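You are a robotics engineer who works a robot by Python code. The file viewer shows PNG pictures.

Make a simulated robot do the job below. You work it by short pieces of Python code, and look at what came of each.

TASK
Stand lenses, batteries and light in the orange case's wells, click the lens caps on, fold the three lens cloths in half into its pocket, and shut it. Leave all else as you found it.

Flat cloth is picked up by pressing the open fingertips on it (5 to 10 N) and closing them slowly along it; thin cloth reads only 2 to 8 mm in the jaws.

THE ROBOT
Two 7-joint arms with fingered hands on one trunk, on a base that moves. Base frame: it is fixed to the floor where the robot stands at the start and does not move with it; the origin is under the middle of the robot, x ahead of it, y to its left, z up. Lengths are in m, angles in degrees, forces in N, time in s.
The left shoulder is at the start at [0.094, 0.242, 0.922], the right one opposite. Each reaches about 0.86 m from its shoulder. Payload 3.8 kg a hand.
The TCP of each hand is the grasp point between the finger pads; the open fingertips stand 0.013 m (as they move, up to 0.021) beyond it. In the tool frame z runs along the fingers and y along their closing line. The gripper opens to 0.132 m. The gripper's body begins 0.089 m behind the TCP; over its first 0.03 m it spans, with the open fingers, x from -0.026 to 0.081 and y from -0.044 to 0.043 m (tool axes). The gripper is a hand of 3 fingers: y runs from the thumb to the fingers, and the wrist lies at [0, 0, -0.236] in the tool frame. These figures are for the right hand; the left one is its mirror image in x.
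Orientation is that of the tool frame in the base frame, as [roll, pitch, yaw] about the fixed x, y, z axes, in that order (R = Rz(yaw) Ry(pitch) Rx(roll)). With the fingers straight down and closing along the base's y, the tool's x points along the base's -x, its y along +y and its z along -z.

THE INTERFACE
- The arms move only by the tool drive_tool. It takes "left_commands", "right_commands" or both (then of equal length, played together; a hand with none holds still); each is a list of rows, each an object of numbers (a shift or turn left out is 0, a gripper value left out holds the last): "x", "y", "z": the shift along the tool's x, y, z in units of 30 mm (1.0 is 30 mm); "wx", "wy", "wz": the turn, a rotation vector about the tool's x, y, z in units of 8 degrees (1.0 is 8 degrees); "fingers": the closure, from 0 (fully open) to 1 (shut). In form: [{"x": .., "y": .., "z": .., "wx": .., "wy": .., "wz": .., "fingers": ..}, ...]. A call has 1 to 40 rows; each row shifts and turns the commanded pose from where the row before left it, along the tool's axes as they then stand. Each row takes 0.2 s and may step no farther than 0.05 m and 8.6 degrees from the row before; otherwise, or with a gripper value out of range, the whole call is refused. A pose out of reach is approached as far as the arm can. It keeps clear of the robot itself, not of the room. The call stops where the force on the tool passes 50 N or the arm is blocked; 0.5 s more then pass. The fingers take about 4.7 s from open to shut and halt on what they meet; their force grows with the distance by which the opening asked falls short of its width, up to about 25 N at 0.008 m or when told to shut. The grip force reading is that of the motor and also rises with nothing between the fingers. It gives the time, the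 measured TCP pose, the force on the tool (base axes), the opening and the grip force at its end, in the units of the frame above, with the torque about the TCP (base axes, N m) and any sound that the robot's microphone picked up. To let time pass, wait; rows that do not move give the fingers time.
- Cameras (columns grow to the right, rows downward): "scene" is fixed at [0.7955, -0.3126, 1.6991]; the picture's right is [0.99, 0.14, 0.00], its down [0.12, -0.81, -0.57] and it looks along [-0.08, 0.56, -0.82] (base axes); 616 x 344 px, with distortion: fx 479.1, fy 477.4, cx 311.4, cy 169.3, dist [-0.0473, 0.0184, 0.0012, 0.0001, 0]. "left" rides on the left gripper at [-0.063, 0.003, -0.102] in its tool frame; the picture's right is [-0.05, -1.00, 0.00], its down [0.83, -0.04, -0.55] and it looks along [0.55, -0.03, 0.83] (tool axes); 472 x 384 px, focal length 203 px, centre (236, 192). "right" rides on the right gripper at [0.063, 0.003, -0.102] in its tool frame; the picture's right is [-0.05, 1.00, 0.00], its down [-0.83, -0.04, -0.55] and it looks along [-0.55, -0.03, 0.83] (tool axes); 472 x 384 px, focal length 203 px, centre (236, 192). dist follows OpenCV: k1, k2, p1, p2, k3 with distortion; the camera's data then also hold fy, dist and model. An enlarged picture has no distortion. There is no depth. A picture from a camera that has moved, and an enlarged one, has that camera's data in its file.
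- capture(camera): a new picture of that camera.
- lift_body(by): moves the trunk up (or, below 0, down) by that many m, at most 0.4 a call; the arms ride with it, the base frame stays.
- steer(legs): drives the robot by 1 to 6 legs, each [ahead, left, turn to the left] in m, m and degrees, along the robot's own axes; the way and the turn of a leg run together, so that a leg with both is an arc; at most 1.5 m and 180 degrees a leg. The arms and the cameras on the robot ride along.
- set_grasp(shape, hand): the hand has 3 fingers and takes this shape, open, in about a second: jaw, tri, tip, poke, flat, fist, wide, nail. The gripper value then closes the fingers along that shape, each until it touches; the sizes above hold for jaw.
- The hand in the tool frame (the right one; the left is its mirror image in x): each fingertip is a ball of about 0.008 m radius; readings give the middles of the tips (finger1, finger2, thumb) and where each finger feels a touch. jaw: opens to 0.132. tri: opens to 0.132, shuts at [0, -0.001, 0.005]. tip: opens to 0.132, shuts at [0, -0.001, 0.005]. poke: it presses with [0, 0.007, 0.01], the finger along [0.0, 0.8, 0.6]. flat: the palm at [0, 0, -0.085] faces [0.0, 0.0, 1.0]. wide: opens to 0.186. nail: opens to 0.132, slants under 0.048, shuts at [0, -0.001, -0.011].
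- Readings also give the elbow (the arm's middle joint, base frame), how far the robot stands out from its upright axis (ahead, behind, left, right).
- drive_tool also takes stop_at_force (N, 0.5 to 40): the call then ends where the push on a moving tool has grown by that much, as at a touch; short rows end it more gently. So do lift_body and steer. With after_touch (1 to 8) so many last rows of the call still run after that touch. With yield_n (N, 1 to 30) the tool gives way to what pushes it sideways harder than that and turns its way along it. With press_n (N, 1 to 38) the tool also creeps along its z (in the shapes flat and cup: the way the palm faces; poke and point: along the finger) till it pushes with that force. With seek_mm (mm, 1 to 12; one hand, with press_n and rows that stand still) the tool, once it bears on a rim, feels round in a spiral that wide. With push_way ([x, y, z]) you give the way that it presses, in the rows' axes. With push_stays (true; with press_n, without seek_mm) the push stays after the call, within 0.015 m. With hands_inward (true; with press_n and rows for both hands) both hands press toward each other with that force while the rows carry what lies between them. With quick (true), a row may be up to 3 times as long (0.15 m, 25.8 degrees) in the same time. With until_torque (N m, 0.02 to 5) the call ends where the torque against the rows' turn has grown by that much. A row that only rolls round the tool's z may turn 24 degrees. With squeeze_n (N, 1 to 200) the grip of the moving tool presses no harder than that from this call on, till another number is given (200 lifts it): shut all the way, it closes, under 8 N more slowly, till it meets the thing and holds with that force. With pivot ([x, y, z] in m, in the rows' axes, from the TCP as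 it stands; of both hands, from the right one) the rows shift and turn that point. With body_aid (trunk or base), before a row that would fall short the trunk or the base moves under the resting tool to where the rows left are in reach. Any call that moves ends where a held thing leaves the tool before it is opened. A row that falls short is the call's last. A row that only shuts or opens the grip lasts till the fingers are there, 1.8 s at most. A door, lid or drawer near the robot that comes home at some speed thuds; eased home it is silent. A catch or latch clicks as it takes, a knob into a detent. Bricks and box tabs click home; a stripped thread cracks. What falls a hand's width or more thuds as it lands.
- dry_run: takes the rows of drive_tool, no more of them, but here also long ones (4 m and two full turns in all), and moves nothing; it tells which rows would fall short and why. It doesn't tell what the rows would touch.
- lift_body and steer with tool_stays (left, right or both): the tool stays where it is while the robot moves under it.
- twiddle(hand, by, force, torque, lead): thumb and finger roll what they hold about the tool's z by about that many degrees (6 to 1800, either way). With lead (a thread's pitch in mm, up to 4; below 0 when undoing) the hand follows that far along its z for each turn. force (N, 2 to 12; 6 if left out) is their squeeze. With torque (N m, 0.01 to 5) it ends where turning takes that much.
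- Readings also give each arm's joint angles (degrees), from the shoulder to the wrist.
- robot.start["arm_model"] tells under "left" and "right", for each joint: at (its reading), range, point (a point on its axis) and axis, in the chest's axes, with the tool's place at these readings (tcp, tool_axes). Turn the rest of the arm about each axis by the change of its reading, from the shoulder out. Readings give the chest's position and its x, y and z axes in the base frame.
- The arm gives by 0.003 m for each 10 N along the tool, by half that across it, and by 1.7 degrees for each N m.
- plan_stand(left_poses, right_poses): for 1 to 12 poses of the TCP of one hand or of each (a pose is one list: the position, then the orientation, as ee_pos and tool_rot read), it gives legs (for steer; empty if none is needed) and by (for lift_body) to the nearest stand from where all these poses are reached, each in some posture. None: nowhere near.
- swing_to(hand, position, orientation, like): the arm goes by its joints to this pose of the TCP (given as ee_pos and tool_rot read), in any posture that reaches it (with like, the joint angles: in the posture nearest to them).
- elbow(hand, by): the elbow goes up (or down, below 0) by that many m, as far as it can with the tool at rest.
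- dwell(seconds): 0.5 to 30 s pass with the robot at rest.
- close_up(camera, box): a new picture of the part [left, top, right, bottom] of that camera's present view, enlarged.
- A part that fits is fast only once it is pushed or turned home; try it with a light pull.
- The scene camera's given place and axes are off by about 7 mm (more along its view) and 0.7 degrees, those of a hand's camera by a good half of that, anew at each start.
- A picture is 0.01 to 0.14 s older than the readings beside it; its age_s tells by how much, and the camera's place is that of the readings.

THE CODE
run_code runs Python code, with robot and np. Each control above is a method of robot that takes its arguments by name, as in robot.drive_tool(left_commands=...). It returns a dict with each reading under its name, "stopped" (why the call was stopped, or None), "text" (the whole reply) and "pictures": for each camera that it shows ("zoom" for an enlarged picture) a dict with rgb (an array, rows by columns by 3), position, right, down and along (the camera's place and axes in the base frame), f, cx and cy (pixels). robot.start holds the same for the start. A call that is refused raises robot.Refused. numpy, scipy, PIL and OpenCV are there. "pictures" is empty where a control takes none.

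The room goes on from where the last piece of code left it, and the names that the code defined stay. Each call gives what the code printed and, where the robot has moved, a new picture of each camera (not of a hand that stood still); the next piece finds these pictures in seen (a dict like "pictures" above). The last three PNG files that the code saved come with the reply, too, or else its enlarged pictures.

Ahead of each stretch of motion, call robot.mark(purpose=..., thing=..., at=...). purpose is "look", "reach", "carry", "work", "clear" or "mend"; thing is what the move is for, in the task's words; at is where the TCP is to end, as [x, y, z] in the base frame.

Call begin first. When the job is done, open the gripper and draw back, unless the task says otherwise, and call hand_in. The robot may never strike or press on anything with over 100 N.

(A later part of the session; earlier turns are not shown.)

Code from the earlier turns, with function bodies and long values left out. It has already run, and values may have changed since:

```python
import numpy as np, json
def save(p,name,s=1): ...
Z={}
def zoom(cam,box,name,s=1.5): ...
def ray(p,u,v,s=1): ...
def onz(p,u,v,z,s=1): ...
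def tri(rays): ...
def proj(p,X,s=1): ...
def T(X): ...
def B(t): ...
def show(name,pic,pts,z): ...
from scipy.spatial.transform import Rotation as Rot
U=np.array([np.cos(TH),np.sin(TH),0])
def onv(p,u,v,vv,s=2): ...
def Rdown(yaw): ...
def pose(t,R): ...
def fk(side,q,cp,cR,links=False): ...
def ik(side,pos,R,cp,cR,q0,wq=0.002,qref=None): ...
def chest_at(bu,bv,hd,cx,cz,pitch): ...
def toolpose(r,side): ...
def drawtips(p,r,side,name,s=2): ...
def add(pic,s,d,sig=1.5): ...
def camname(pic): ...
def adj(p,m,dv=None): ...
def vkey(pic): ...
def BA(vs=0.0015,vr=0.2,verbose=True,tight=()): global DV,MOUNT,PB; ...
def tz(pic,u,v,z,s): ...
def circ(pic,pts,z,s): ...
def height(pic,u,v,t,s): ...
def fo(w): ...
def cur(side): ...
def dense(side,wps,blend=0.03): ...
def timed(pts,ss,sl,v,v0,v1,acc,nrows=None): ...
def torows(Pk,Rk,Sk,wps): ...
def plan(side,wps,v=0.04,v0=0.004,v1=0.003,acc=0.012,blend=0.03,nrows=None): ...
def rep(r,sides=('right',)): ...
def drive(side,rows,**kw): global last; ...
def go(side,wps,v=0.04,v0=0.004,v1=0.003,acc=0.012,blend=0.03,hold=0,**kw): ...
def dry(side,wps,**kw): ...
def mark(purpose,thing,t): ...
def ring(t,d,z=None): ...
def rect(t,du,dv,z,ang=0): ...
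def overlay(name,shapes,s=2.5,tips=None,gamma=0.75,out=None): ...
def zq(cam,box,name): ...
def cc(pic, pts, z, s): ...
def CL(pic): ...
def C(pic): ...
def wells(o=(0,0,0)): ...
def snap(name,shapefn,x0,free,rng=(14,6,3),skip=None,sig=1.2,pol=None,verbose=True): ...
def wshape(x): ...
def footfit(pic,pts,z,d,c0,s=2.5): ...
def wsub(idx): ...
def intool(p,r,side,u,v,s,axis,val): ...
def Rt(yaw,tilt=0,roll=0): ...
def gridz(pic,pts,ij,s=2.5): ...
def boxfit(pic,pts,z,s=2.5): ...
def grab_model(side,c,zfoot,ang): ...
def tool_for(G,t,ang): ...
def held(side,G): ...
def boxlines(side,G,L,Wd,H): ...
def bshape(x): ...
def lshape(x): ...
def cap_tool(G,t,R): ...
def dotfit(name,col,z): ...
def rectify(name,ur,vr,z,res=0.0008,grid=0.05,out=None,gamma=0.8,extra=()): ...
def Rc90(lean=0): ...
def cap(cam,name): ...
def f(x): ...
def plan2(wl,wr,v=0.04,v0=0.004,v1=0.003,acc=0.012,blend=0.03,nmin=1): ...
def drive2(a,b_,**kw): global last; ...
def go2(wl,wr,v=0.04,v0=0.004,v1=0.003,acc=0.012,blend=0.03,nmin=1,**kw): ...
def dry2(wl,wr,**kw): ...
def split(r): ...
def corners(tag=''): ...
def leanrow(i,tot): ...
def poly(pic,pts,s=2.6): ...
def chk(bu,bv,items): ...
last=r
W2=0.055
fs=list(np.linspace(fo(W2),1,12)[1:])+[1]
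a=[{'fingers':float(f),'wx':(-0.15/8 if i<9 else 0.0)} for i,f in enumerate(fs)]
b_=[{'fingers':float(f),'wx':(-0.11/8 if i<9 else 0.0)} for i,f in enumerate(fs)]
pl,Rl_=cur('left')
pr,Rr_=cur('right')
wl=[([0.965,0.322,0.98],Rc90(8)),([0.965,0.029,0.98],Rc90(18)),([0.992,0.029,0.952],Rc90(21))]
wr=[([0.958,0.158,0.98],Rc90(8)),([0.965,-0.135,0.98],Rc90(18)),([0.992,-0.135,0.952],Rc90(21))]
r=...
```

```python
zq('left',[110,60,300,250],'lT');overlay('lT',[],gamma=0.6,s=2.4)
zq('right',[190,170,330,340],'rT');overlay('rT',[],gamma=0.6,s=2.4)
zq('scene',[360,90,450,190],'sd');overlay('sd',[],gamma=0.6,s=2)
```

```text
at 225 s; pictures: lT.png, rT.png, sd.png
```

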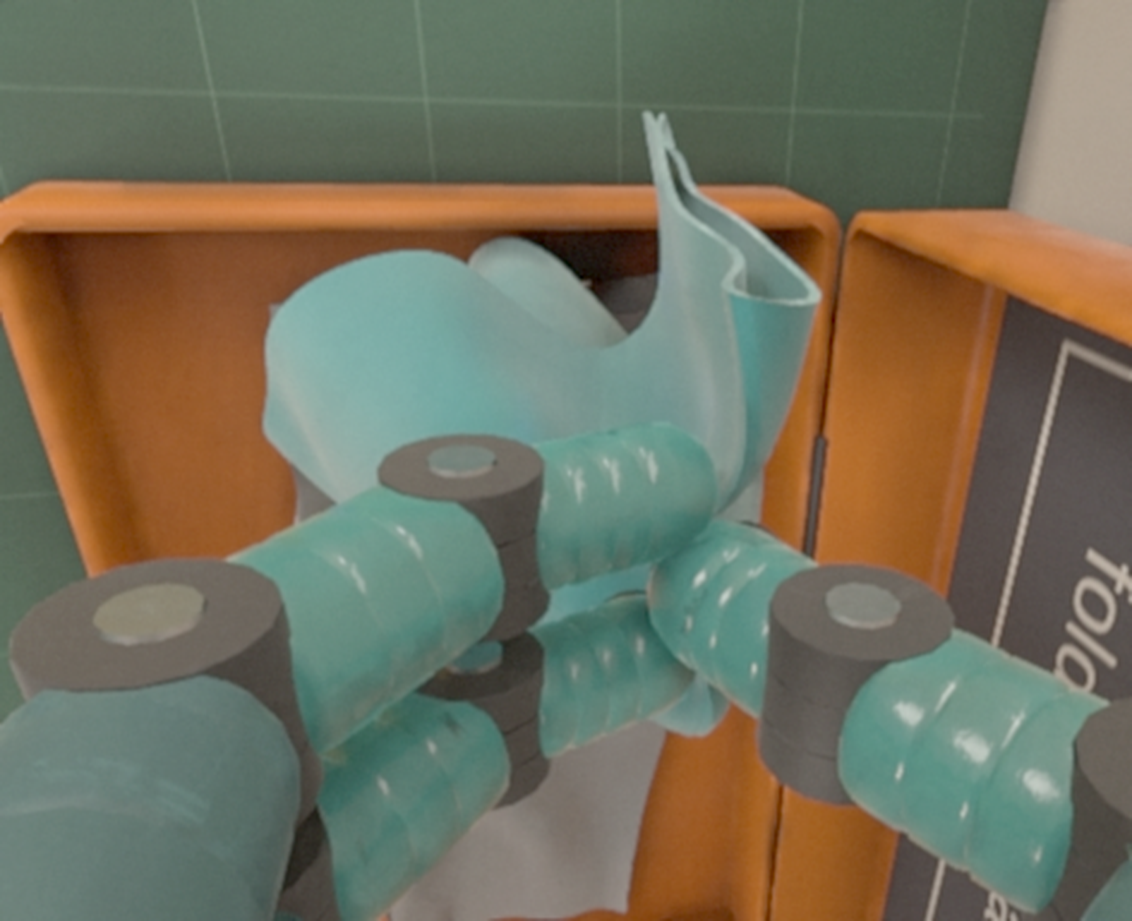

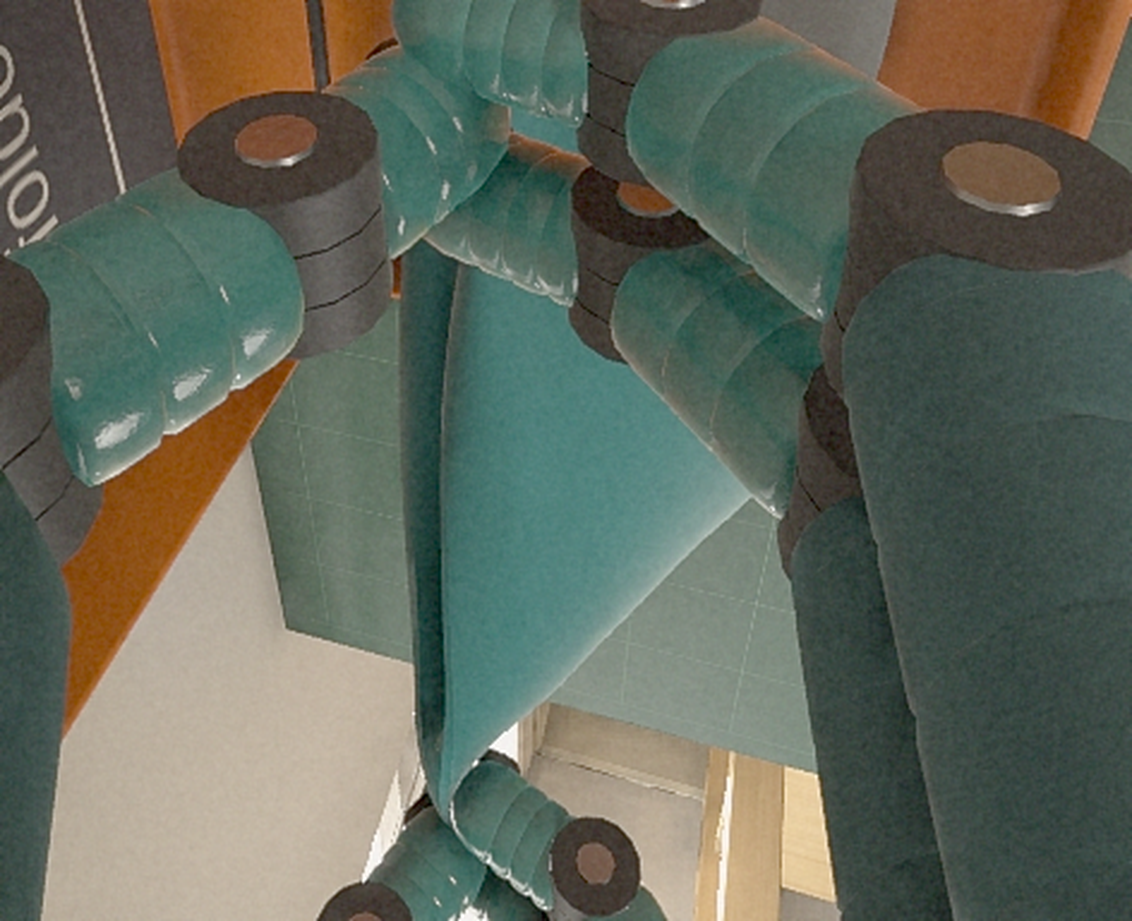

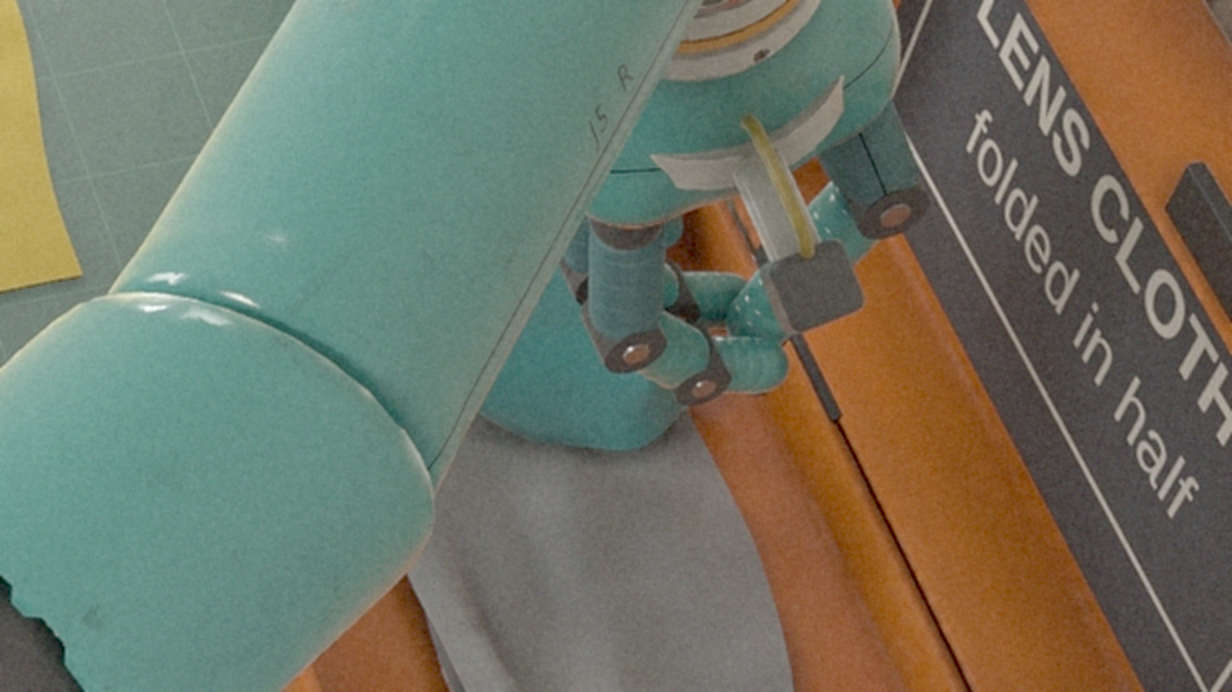

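```python
mark('mend','teal lens cloth',[0.76,0.06,1.09])
wl=[([0.945,0.06,1.095],Rc90(8)),([0.76,0.06,1.095],Rc90(0))]
wr=[([0.90,-0.13,1.02],Rc90(8),fo(0.04)),([0.76,-0.15,1.0],Rc90(0),fo(0.04))]
if dry2(wl,wr,v=0.018,blend=0.03,acc=0.002):
    r=go2(wl,wr,v=0.018,blend=0.03,acc=0.002)
    zq('scene',[220,60,460,260],'sd');save(Z['sd'],'sd.png',2)
```

```text
23 every row is in reach
left 
left t 230.2 T [0.7606 0.061  1.0953] yaw 90.2 z [-0.     0.003 -1.   ] F [ 0.2 -0.2 -0.7] w 0.0055 g 19.6 q [127.5, 25.6, -68.3, 84.3, -70.2, 99.0, 89.6]
right t 230.2 T [ 0.7598 -0.1493  1.0005] yaw 89.9 z [-0.003 -0.003 -1.   ] F [ 0.5  0.2 -0.2] w 0.0403 g 0.1 q [94.8, 95.0, -63.9, 123.2, 106.0, -90.6, -127.9]
  stopped: None {"left joints allow a turn about the tool's z of": [260.0, -120.0], "right joints allow a turn about the tool's z of": [300.0, -40.0], 'stops so far': 1}
at 230 s; pictures: scene, right, left, sd.png
```

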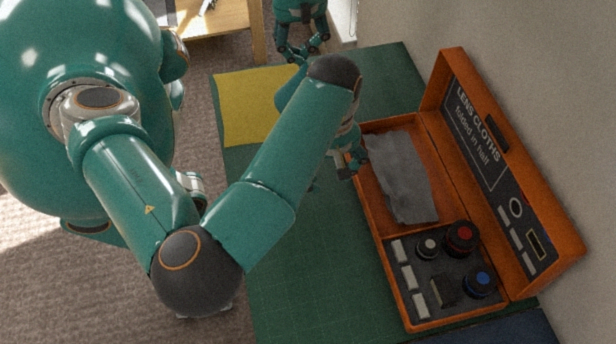

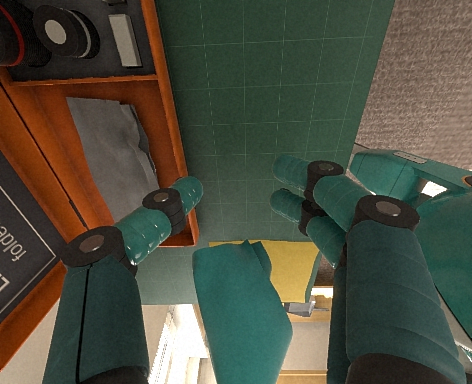

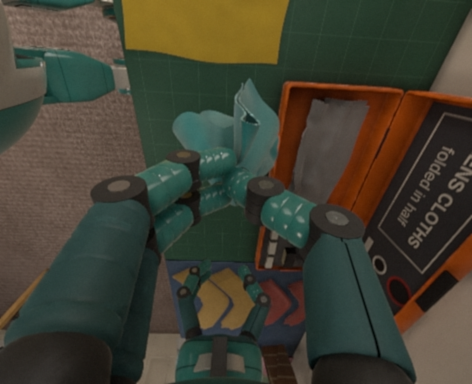

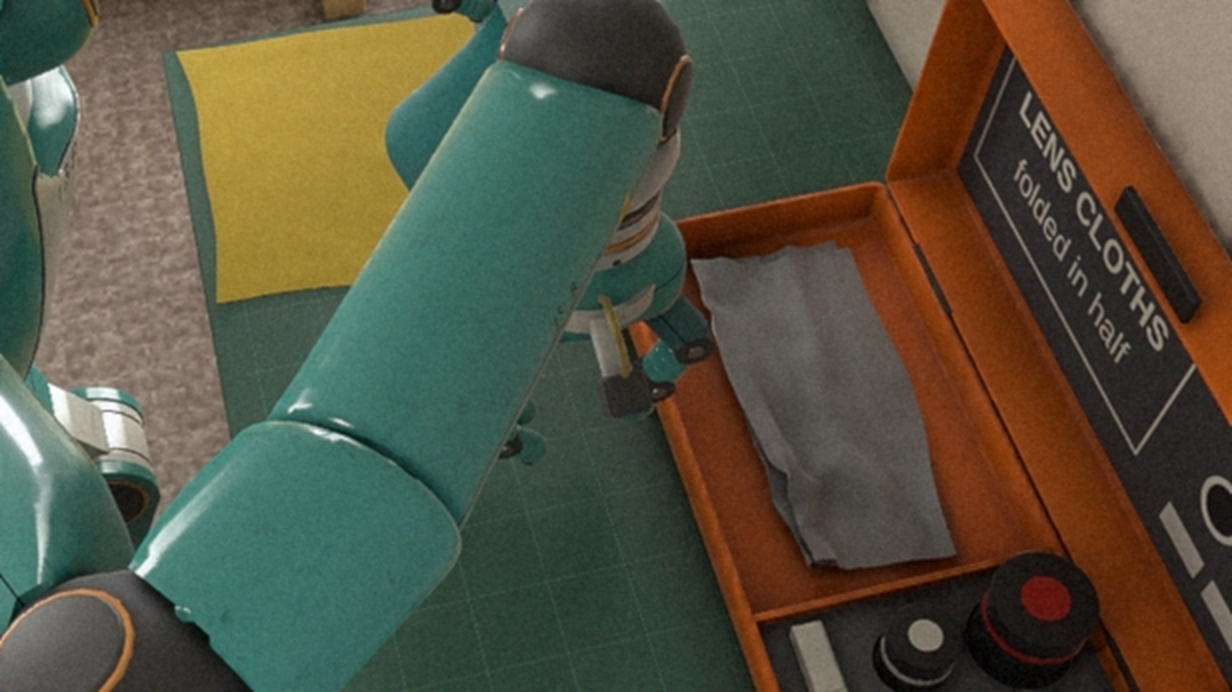

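```python
zq('right',[160,225,330,384],'rT');overlay('rT',[],gamma=0.5,s=2.4)
zq('left',[150,65,310,240],'lT');overlay('lT',[],gamma=0.6,s=2.4)
zq('scene',[255,25,365,135],'sd');overlay('sd',[],gamma=0.6,s=2)
```

```text
at 232 s; pictures: rT.png, lT.png, sd.png
```

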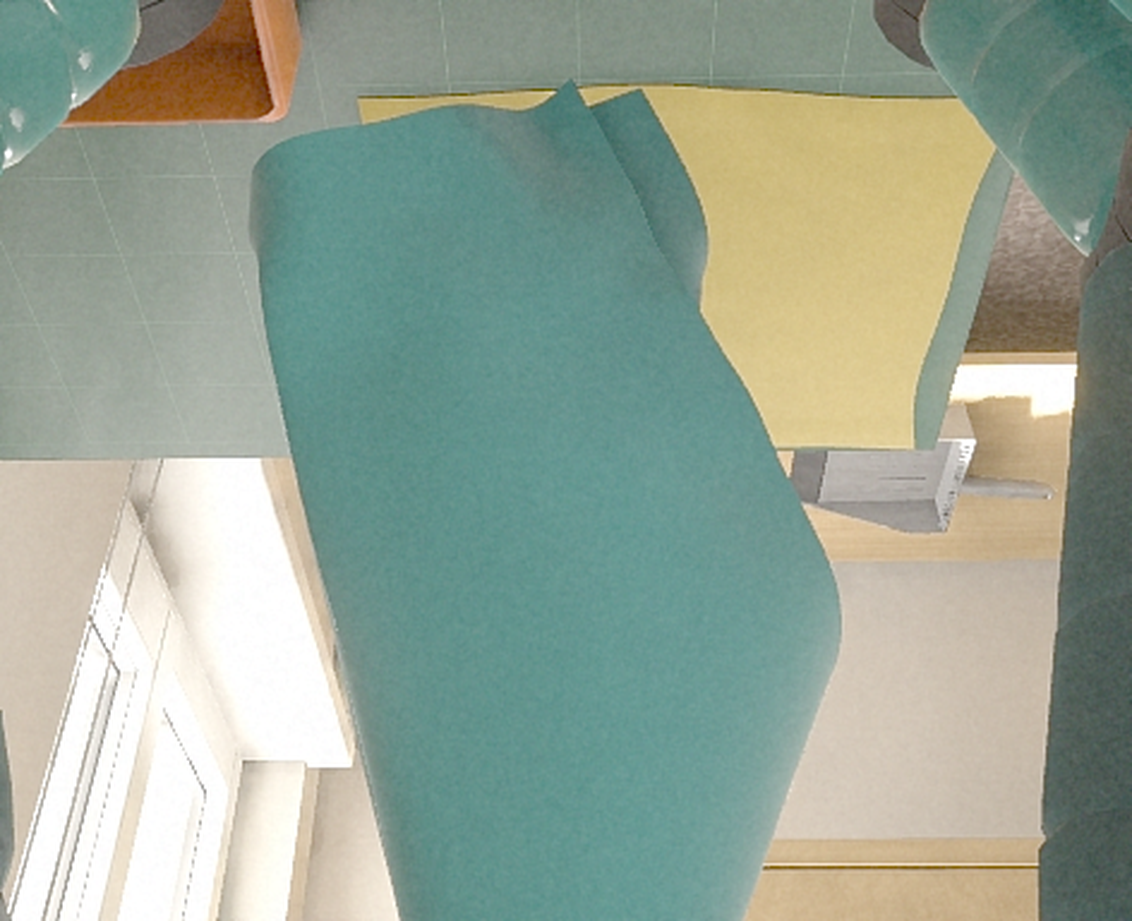

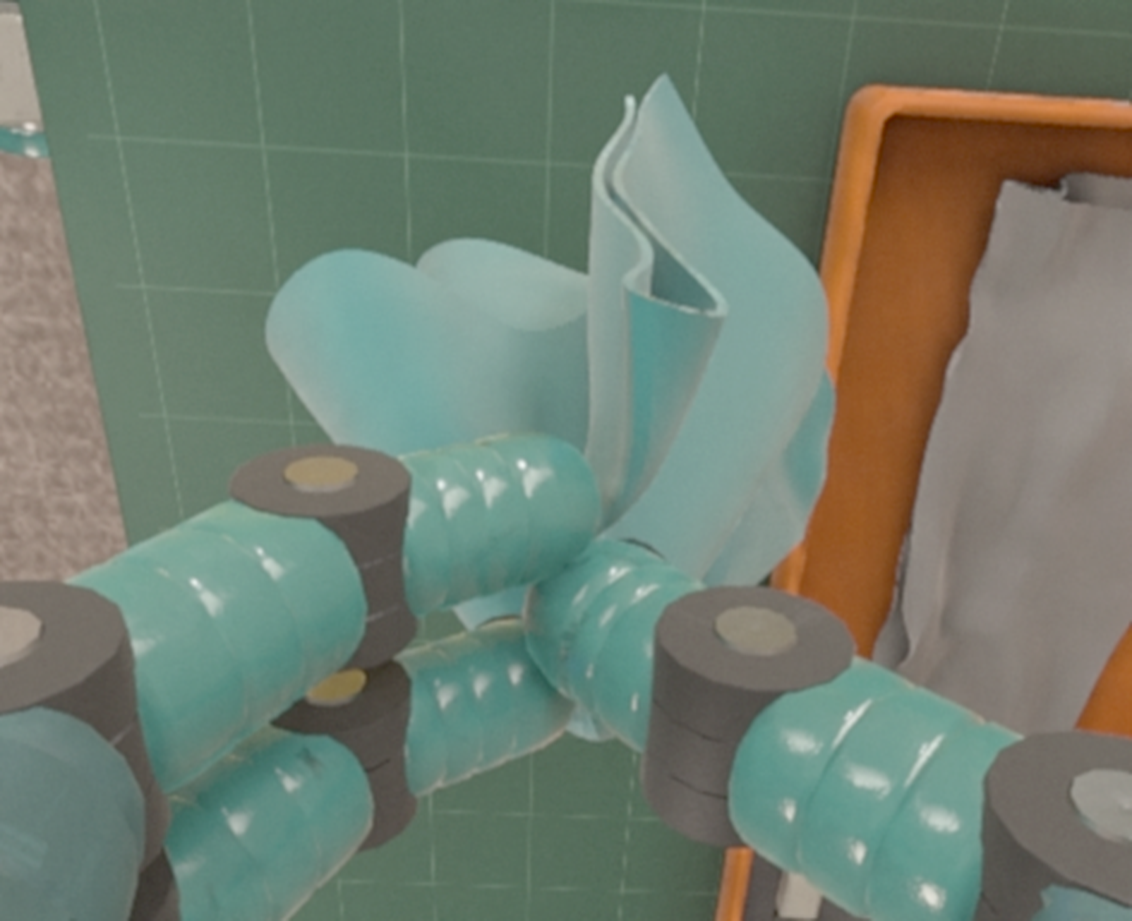

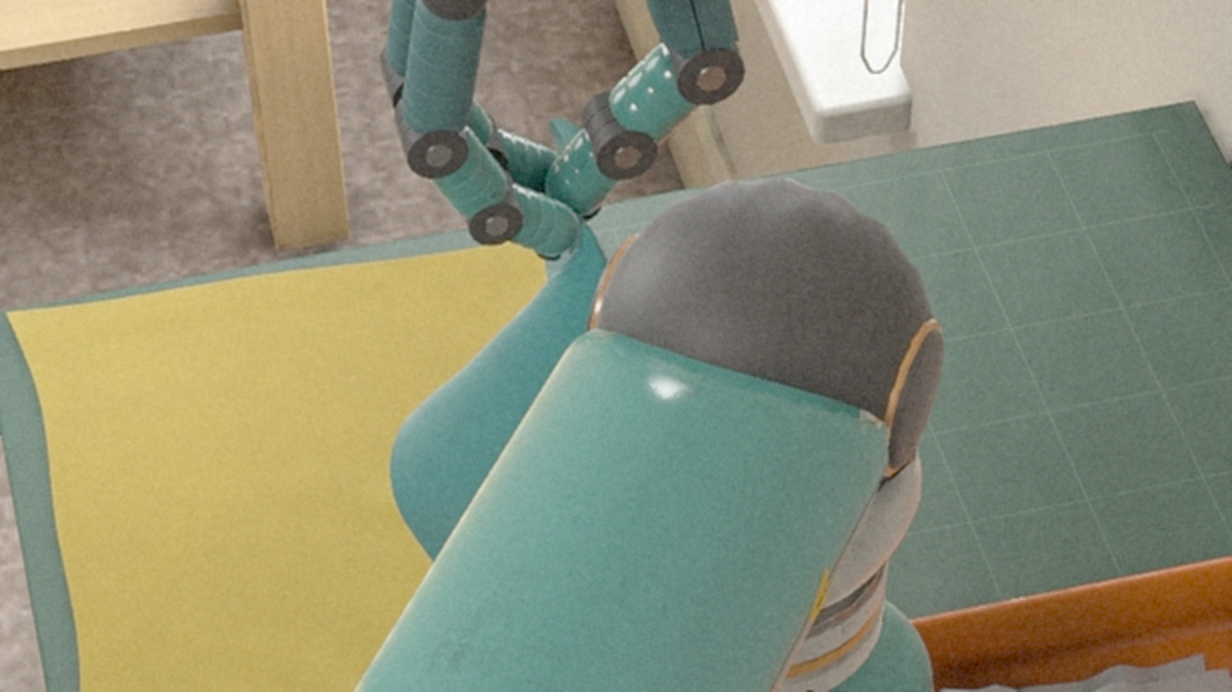

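```python
for nm,a,b_ in (('fold end',(255,165),(590,742)),('corner',(572,80),(465,630)),('corner2',(642,90),(465,630)),('bulge',(841,625),(270,330)),('fold end b',(255,165),(833,400))):
    X,e=tri([ray(C('rT'),*a,2.4),ray(C('lT'),*b_,2.4)]);print(nm,T(X),np.round(e,4))
X,e=tri([ray(C('rT'),841,625,2.4),ray(C('sd'),392,465,2)]);print('bulge scene',T(X),e)
def Rh(pitch):  # right hand: Rc90(0) swung about the depth axis so the fingers point to the left; pitch=90 is level
    return Rot.from_rotvec(np.radians(pitch)*U).as_matrix()@Rc90(0)
print(T(Rh(90)[:,2]),T(Rh(90)[:,0]))
cp=np.array(last['chest position']);cR=np.array(last['chest axes']).T
q=np.array(last['right_joint angles'])
for p_,t in ((30,[0.76,-0.12,0.98]),(60,[0.76,-0.09,0.95]),(85,[0.76,-0.06,0.93]),(85,[0.76,0.03,0.93])):
    q,e,ea,el=ik('right',B(t),Rh(p_),cp,cR,q);print(p_,t,np.round(q),round(e,4),round(ea,1),T(el))
dry2([([0.76,0.061,1.095],Rdown(0))],[([0.76,-0.07,0.93],Rh(85))],v=0.02)
```

```text
fold end [ 0.7872 -0.0589  0.9684] [0.0209 0.0209]
corner [ 0.7426 -0.0394  0.9355] [0.012 0.012]
corner2 [ 0.7358 -0.0383  0.9367] [0.0051 0.0051]
bulge [0.7029 0.0601 0.9923] [0.0011 0.0011]
fold end b [0.8333 0.0208 0.9022] [0.0011 0.0011]
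bulge scene [0.704  0.0655 0.9905] [np.float64(0.0012430330328868887), np.float64(0.0012430330328867035)]
[-0.  1.  0.] [-0.  0. -1.]
30 [0.76, -0.12, 0.98] [  36.   86.   -4.  116.  115.  -84. -141.] 0.0 0.0 [ 0.5115 -0.3916  1.12  ]
60 [0.76, -0.09, 0.95] [  22.   57.   12.  108.  117.  -89. -152.] 0.0 0.0 [ 0.4852 -0.3475  0.9625]
85 [0.76, -0.06, 0.93] [  21.   34.   18.  100.  119.  -95. -160.] 0.0 0.0 [ 0.4734 -0.2623  0.8717]
85 [0.76, 0.03, 0.93] [  22.   28.    9.  109.  112.  -85. -155.] 0.0 0.0 [ 0.4783 -0.2293  0.853 ]
14 every row is in reach
left
at 232 s; pictures: scene
```

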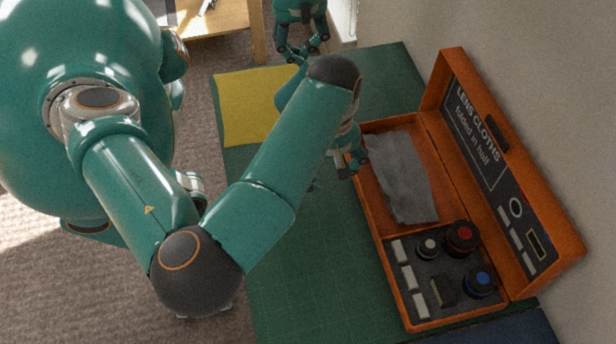

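```python
import inspect
print(cur('left')); print(cur('right'))
print(last['text'])
```

```text
(array([0.7606, 0.061 , 1.0953]), array([[ 0.3746, -0.9272, -0.0013],
       [-0.9272, -0.3746,  0.0032],
       [-0.0035, -0.    , -1.    ]]))
(array([ 0.7598, -0.1493,  1.0005]), array([[ 0.3697, -0.9291, -0.002 ],
       [-0.9291, -0.3697, -0.0045],
       [ 0.0035,  0.0035, -1.    ]]))
t: 230.2
left_ee_pos: [0.6836, 0.3391, 1.0953]
left_tool_rot: [-180.0, 0.2, -68.0]
left_contact_force: [0.3, -0.1, -0.7]
left_wrist_torque: [0.03, 0.03, 0.0]
left_gripper_width: 0.0055
left_grasp_force: 19.6
left_shape: jaw
left_fingertips: [[-0.012, 0.005, 0.0034], [0.0118, 0.0057, 0.003], [-0.0001, -0.0041, 0.0004]]
left_joint angles: [127.5, 25.6, -68.3, 84.3, -70.2, 99.0, 89.6]
left_elbow: [0.5471, 0.5979, 1.2761]
right_ee_pos: [0.7609, 0.1435, 1.0005]
right_tool_rot: [179.8, -0.2, -68.3]
right_contact_force: [0.4, 0.4, -0.2]
right_wrist_torque: [-0.08, 0.07, 0.02]
right_gripper_width: 0.0403
right_grasp_force: 0.1
right_shape: jaw
right_fingertips: [[0.0125, 0.0277, 0.0063], [-0.0124, 0.0275, 0.005], [0.0005, -0.0297, 0.0041]]
right_joint angles: [94.8, 95.0, -63.9, 123.2, 106.0, -90.6, -127.9]
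right_elbow: [0.6509, -0.1332, 1.2272]
left joints allow a turn about the tool's z of: [260.0, -120.0]
right joints allow a turn about the tool's z of: [300.0, -40.0]
trunk travel left (down, up): [-0.437, 0.045]
robot x, y, heading: [0.2843, 0.2872, 21.8]
stands out: [0.46, 0.28, 0.3, 0.6]
chest position: [0.2998, 0.2922, 1.1414]
chest axes: [[0.8832, 0.3555, -0.3059], [-0.3734, 0.9277, 0.0], [0.2838, 0.1143, 0.9521]]
stops so far: 1
at 232 s; pictures: none, as the robot has not moved
```

```python
cap('scene','s0');cap('left','l0');cap('right','r0')
overlay('s0',[],s=2.2);overlay('l0',[],s=2,tips='left');overlay('r0',[],s=2,tips='right')
```

```text
at 232 s; pictures: s0.png, l0.png, r0.png
```

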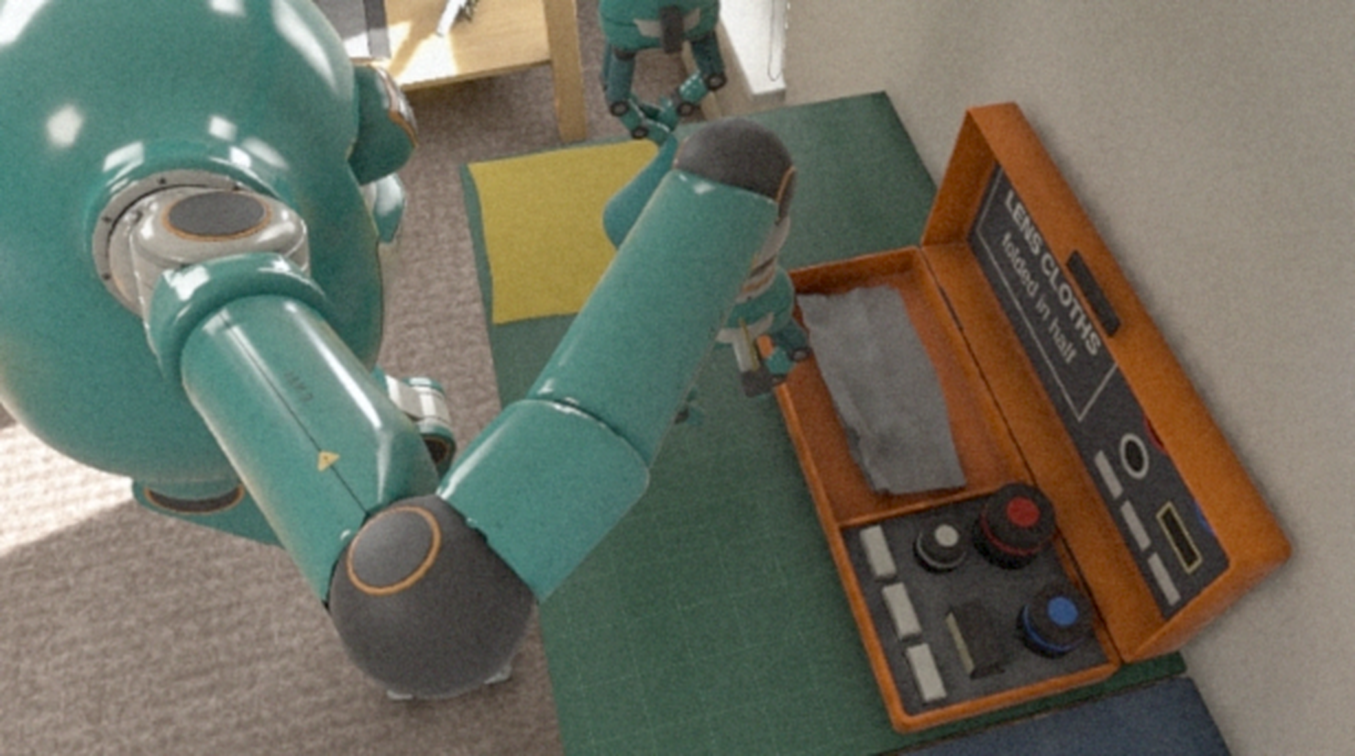

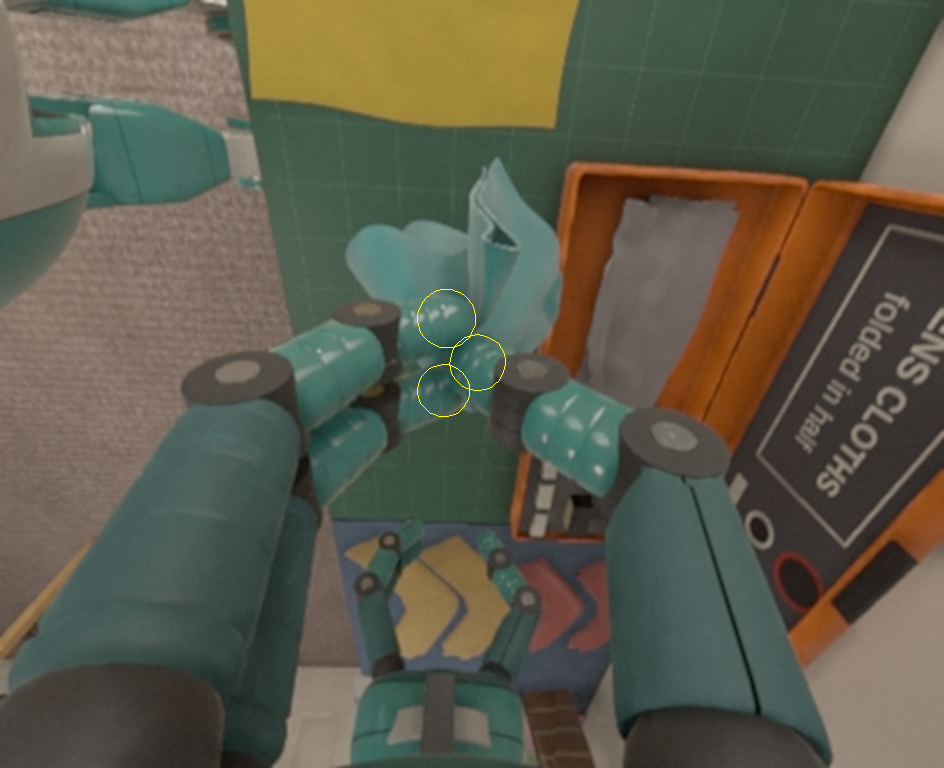

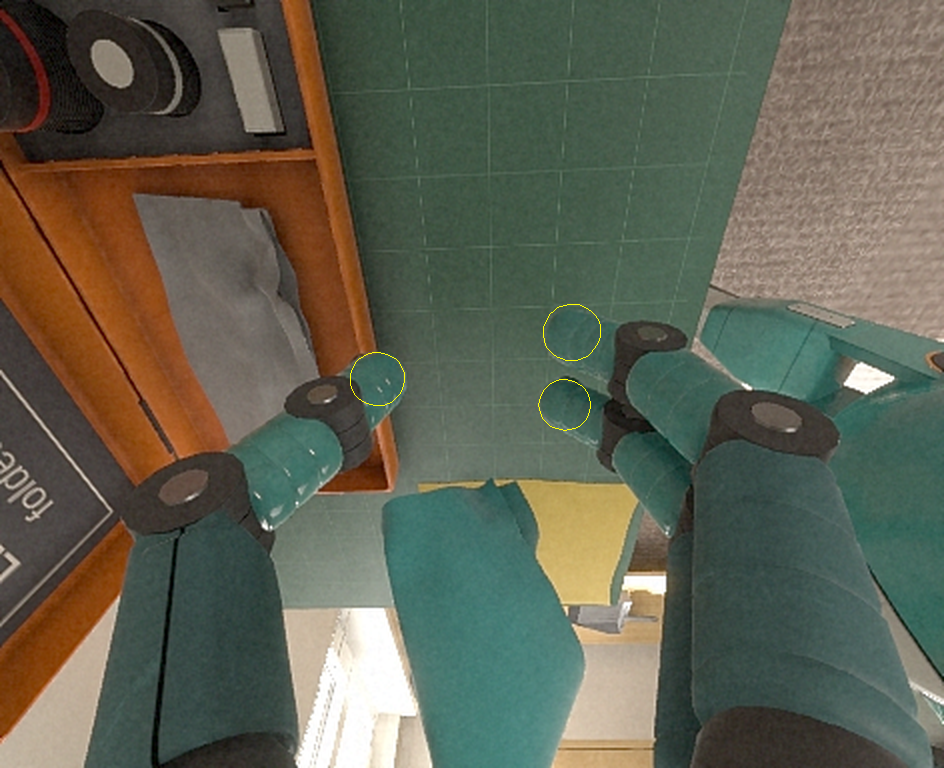

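```python
wl=[((0.76,0.061,1.095),Rdown(0))]
wr=[((0.725,-0.085,0.94),Rh(85),fo(0.05))]
ok=dry2(wl,wr,v=0.03,nmin=20)
a,b_=plan2(wl,wr,0.03,0.004,0.003,0.012,0.03,20)
print(len(a)); print(a[0],a[len(a)//2],b_[0],b_[len(a)//2])
r=robot.dry_run(left_commands=a,right_commands=b_);print(r['text'])
```

```text
20 every row is in reach
left 
20
{'x': -1e-05, 'y': 0.00034, 'z': 0.00016, 'wx': 0.00031, 'wy': 0.00031, 'wz': 0.17917} {'x': 0.00086, 'y': 0.0009, 'z': 0.00058, 'wx': 0.00114, 'wy': 0.00114, 'wz': 0.65522} {'x': -0.03359, 'y': 0.01806, 'z': 0.03146, 'wx': 0.00017, 'wy': -0.16642, 'wz': -0.00045, 'fingers': 0.6212121212121212} {'x': -0.01218, 'y': 0.0677, 'z': 0.17213, 'wx': 0.00064, 'wy': -0.62397, 'wz': -0.00168, 'fingers': 0.6212121212121212}
every row is in reach
left fingertips at the last pose, as now bent (base frame): [[0.693, 0.348, 1.092], [0.67, 0.34, 1.092], [0.685, 0.335, 1.095]]
right fingertips at the last pose, as now bent (base frame): [[0.678, 0.185, 0.927], [0.677, 0.186, 0.951], [0.732, 0.206, 0.94]]
at 232 s; pictures: scene
```

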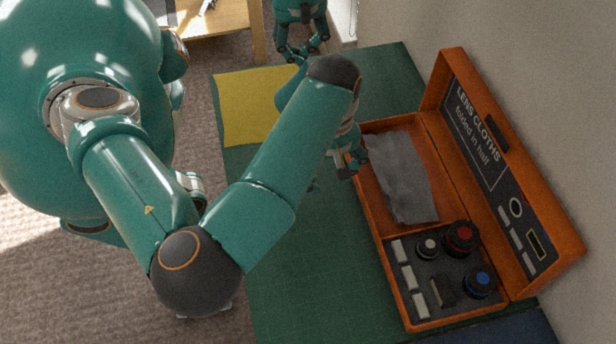

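```python
mark('mend','teal lens cloth',(0.725,-0.085,0.94))
r=drive2(a,b_)
print(T(np.array(r['right_elbow'])))
cap('scene','s1');cap('left','l1');cap('right','r1')
overlay('s1',[],s=2.2);overlay('l1',[],s=2,tips='left');overlay('r1',[],s=2,tips='right')
```

```text
left t 237.8 T [0.7604 0.061  1.0961] yaw -0.2 z [-0.002 -0.002 -1.   ] F [ 0.2 -0.3 -0.3] w 0.0053 g 20.3 q [126.1, 25.2, -66.1, 84.4, -71.6, 100.4, -0.3]
right t 237.8 T [ 0.7261 -0.0846  0.9403] yaw 89.8 z [ 0.004  0.996 -0.084] F [-0.3  0.3 -0.3] w 0.0499 g 0.2 q [13.7, 40.9, 18.4, 103.6, 127.3, -92.0, -162.9]
  stopped: None {"left joints allow a turn about the tool's z of": [170.0, -210.0], "right joints allow a turn about the tool's z of": [360.0, -20.0], 'stops so far': 1}
[ 0.4353 -0.2957  0.8919]
at 238 s; pictures: scene, right, left, s1.png, l1.png, r1.png
```

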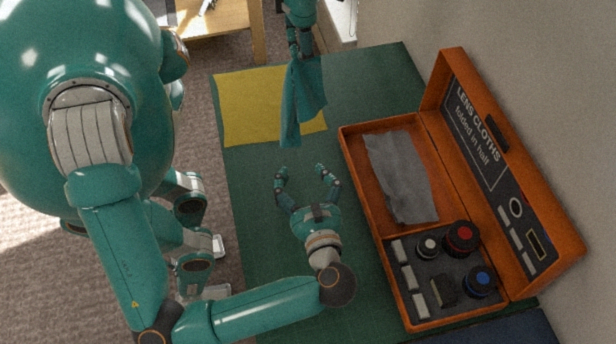

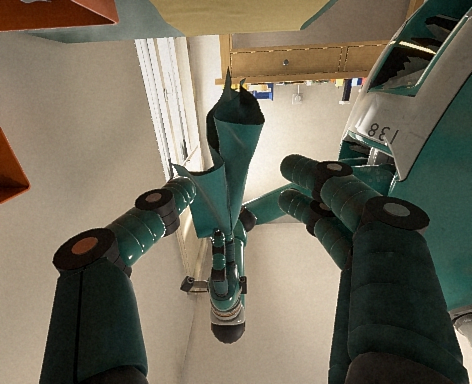

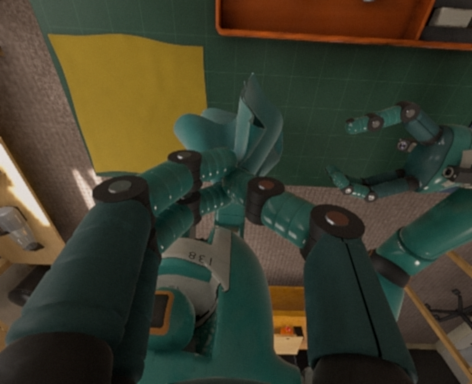

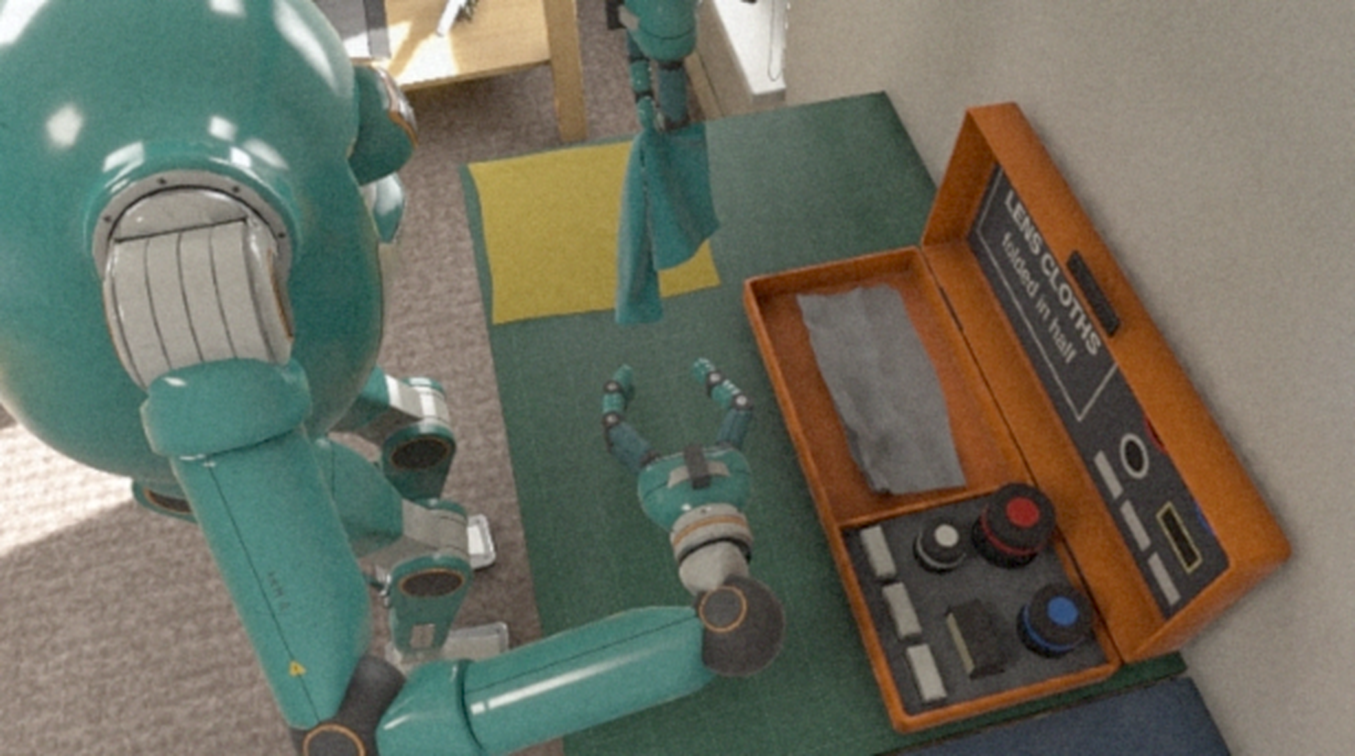

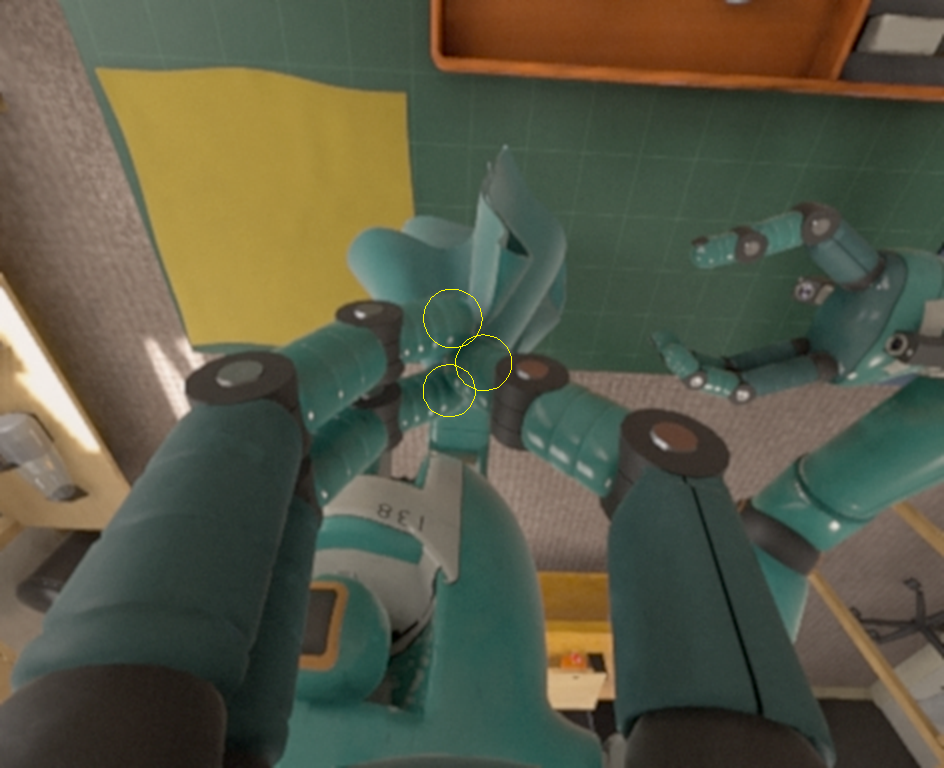

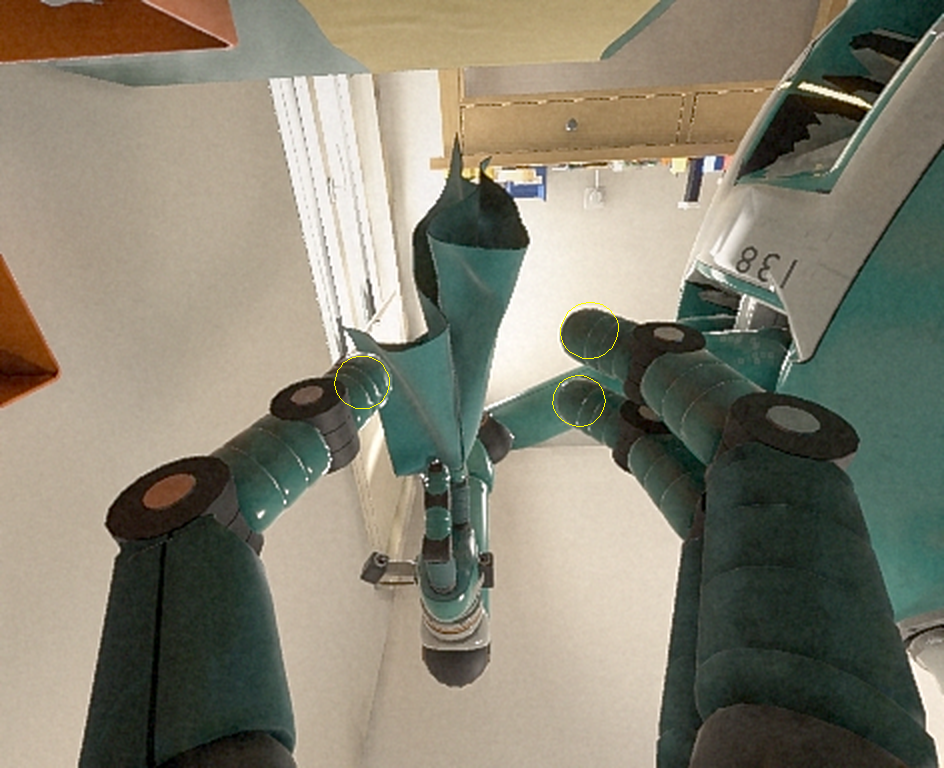

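```python
zq('right',[170,55,290,250],'zr');zq('scene',[255,40,345,160],'zs');zq('left',[165,60,305,230],'zl')
for n in ('zr','zs','zl'):
    print(n,Z[n]['rgb'].shape)
    overlay(n,[],s=2 if Z[n]['rgb'].shape[0]<500 else 1.5,gamma=0.6)
```

```text
zr (384, 472, 3)
zs (346, 616, 3)
zl (384, 472, 3)
at 238 s; pictures: zr.png, zs.png, zl.png
```

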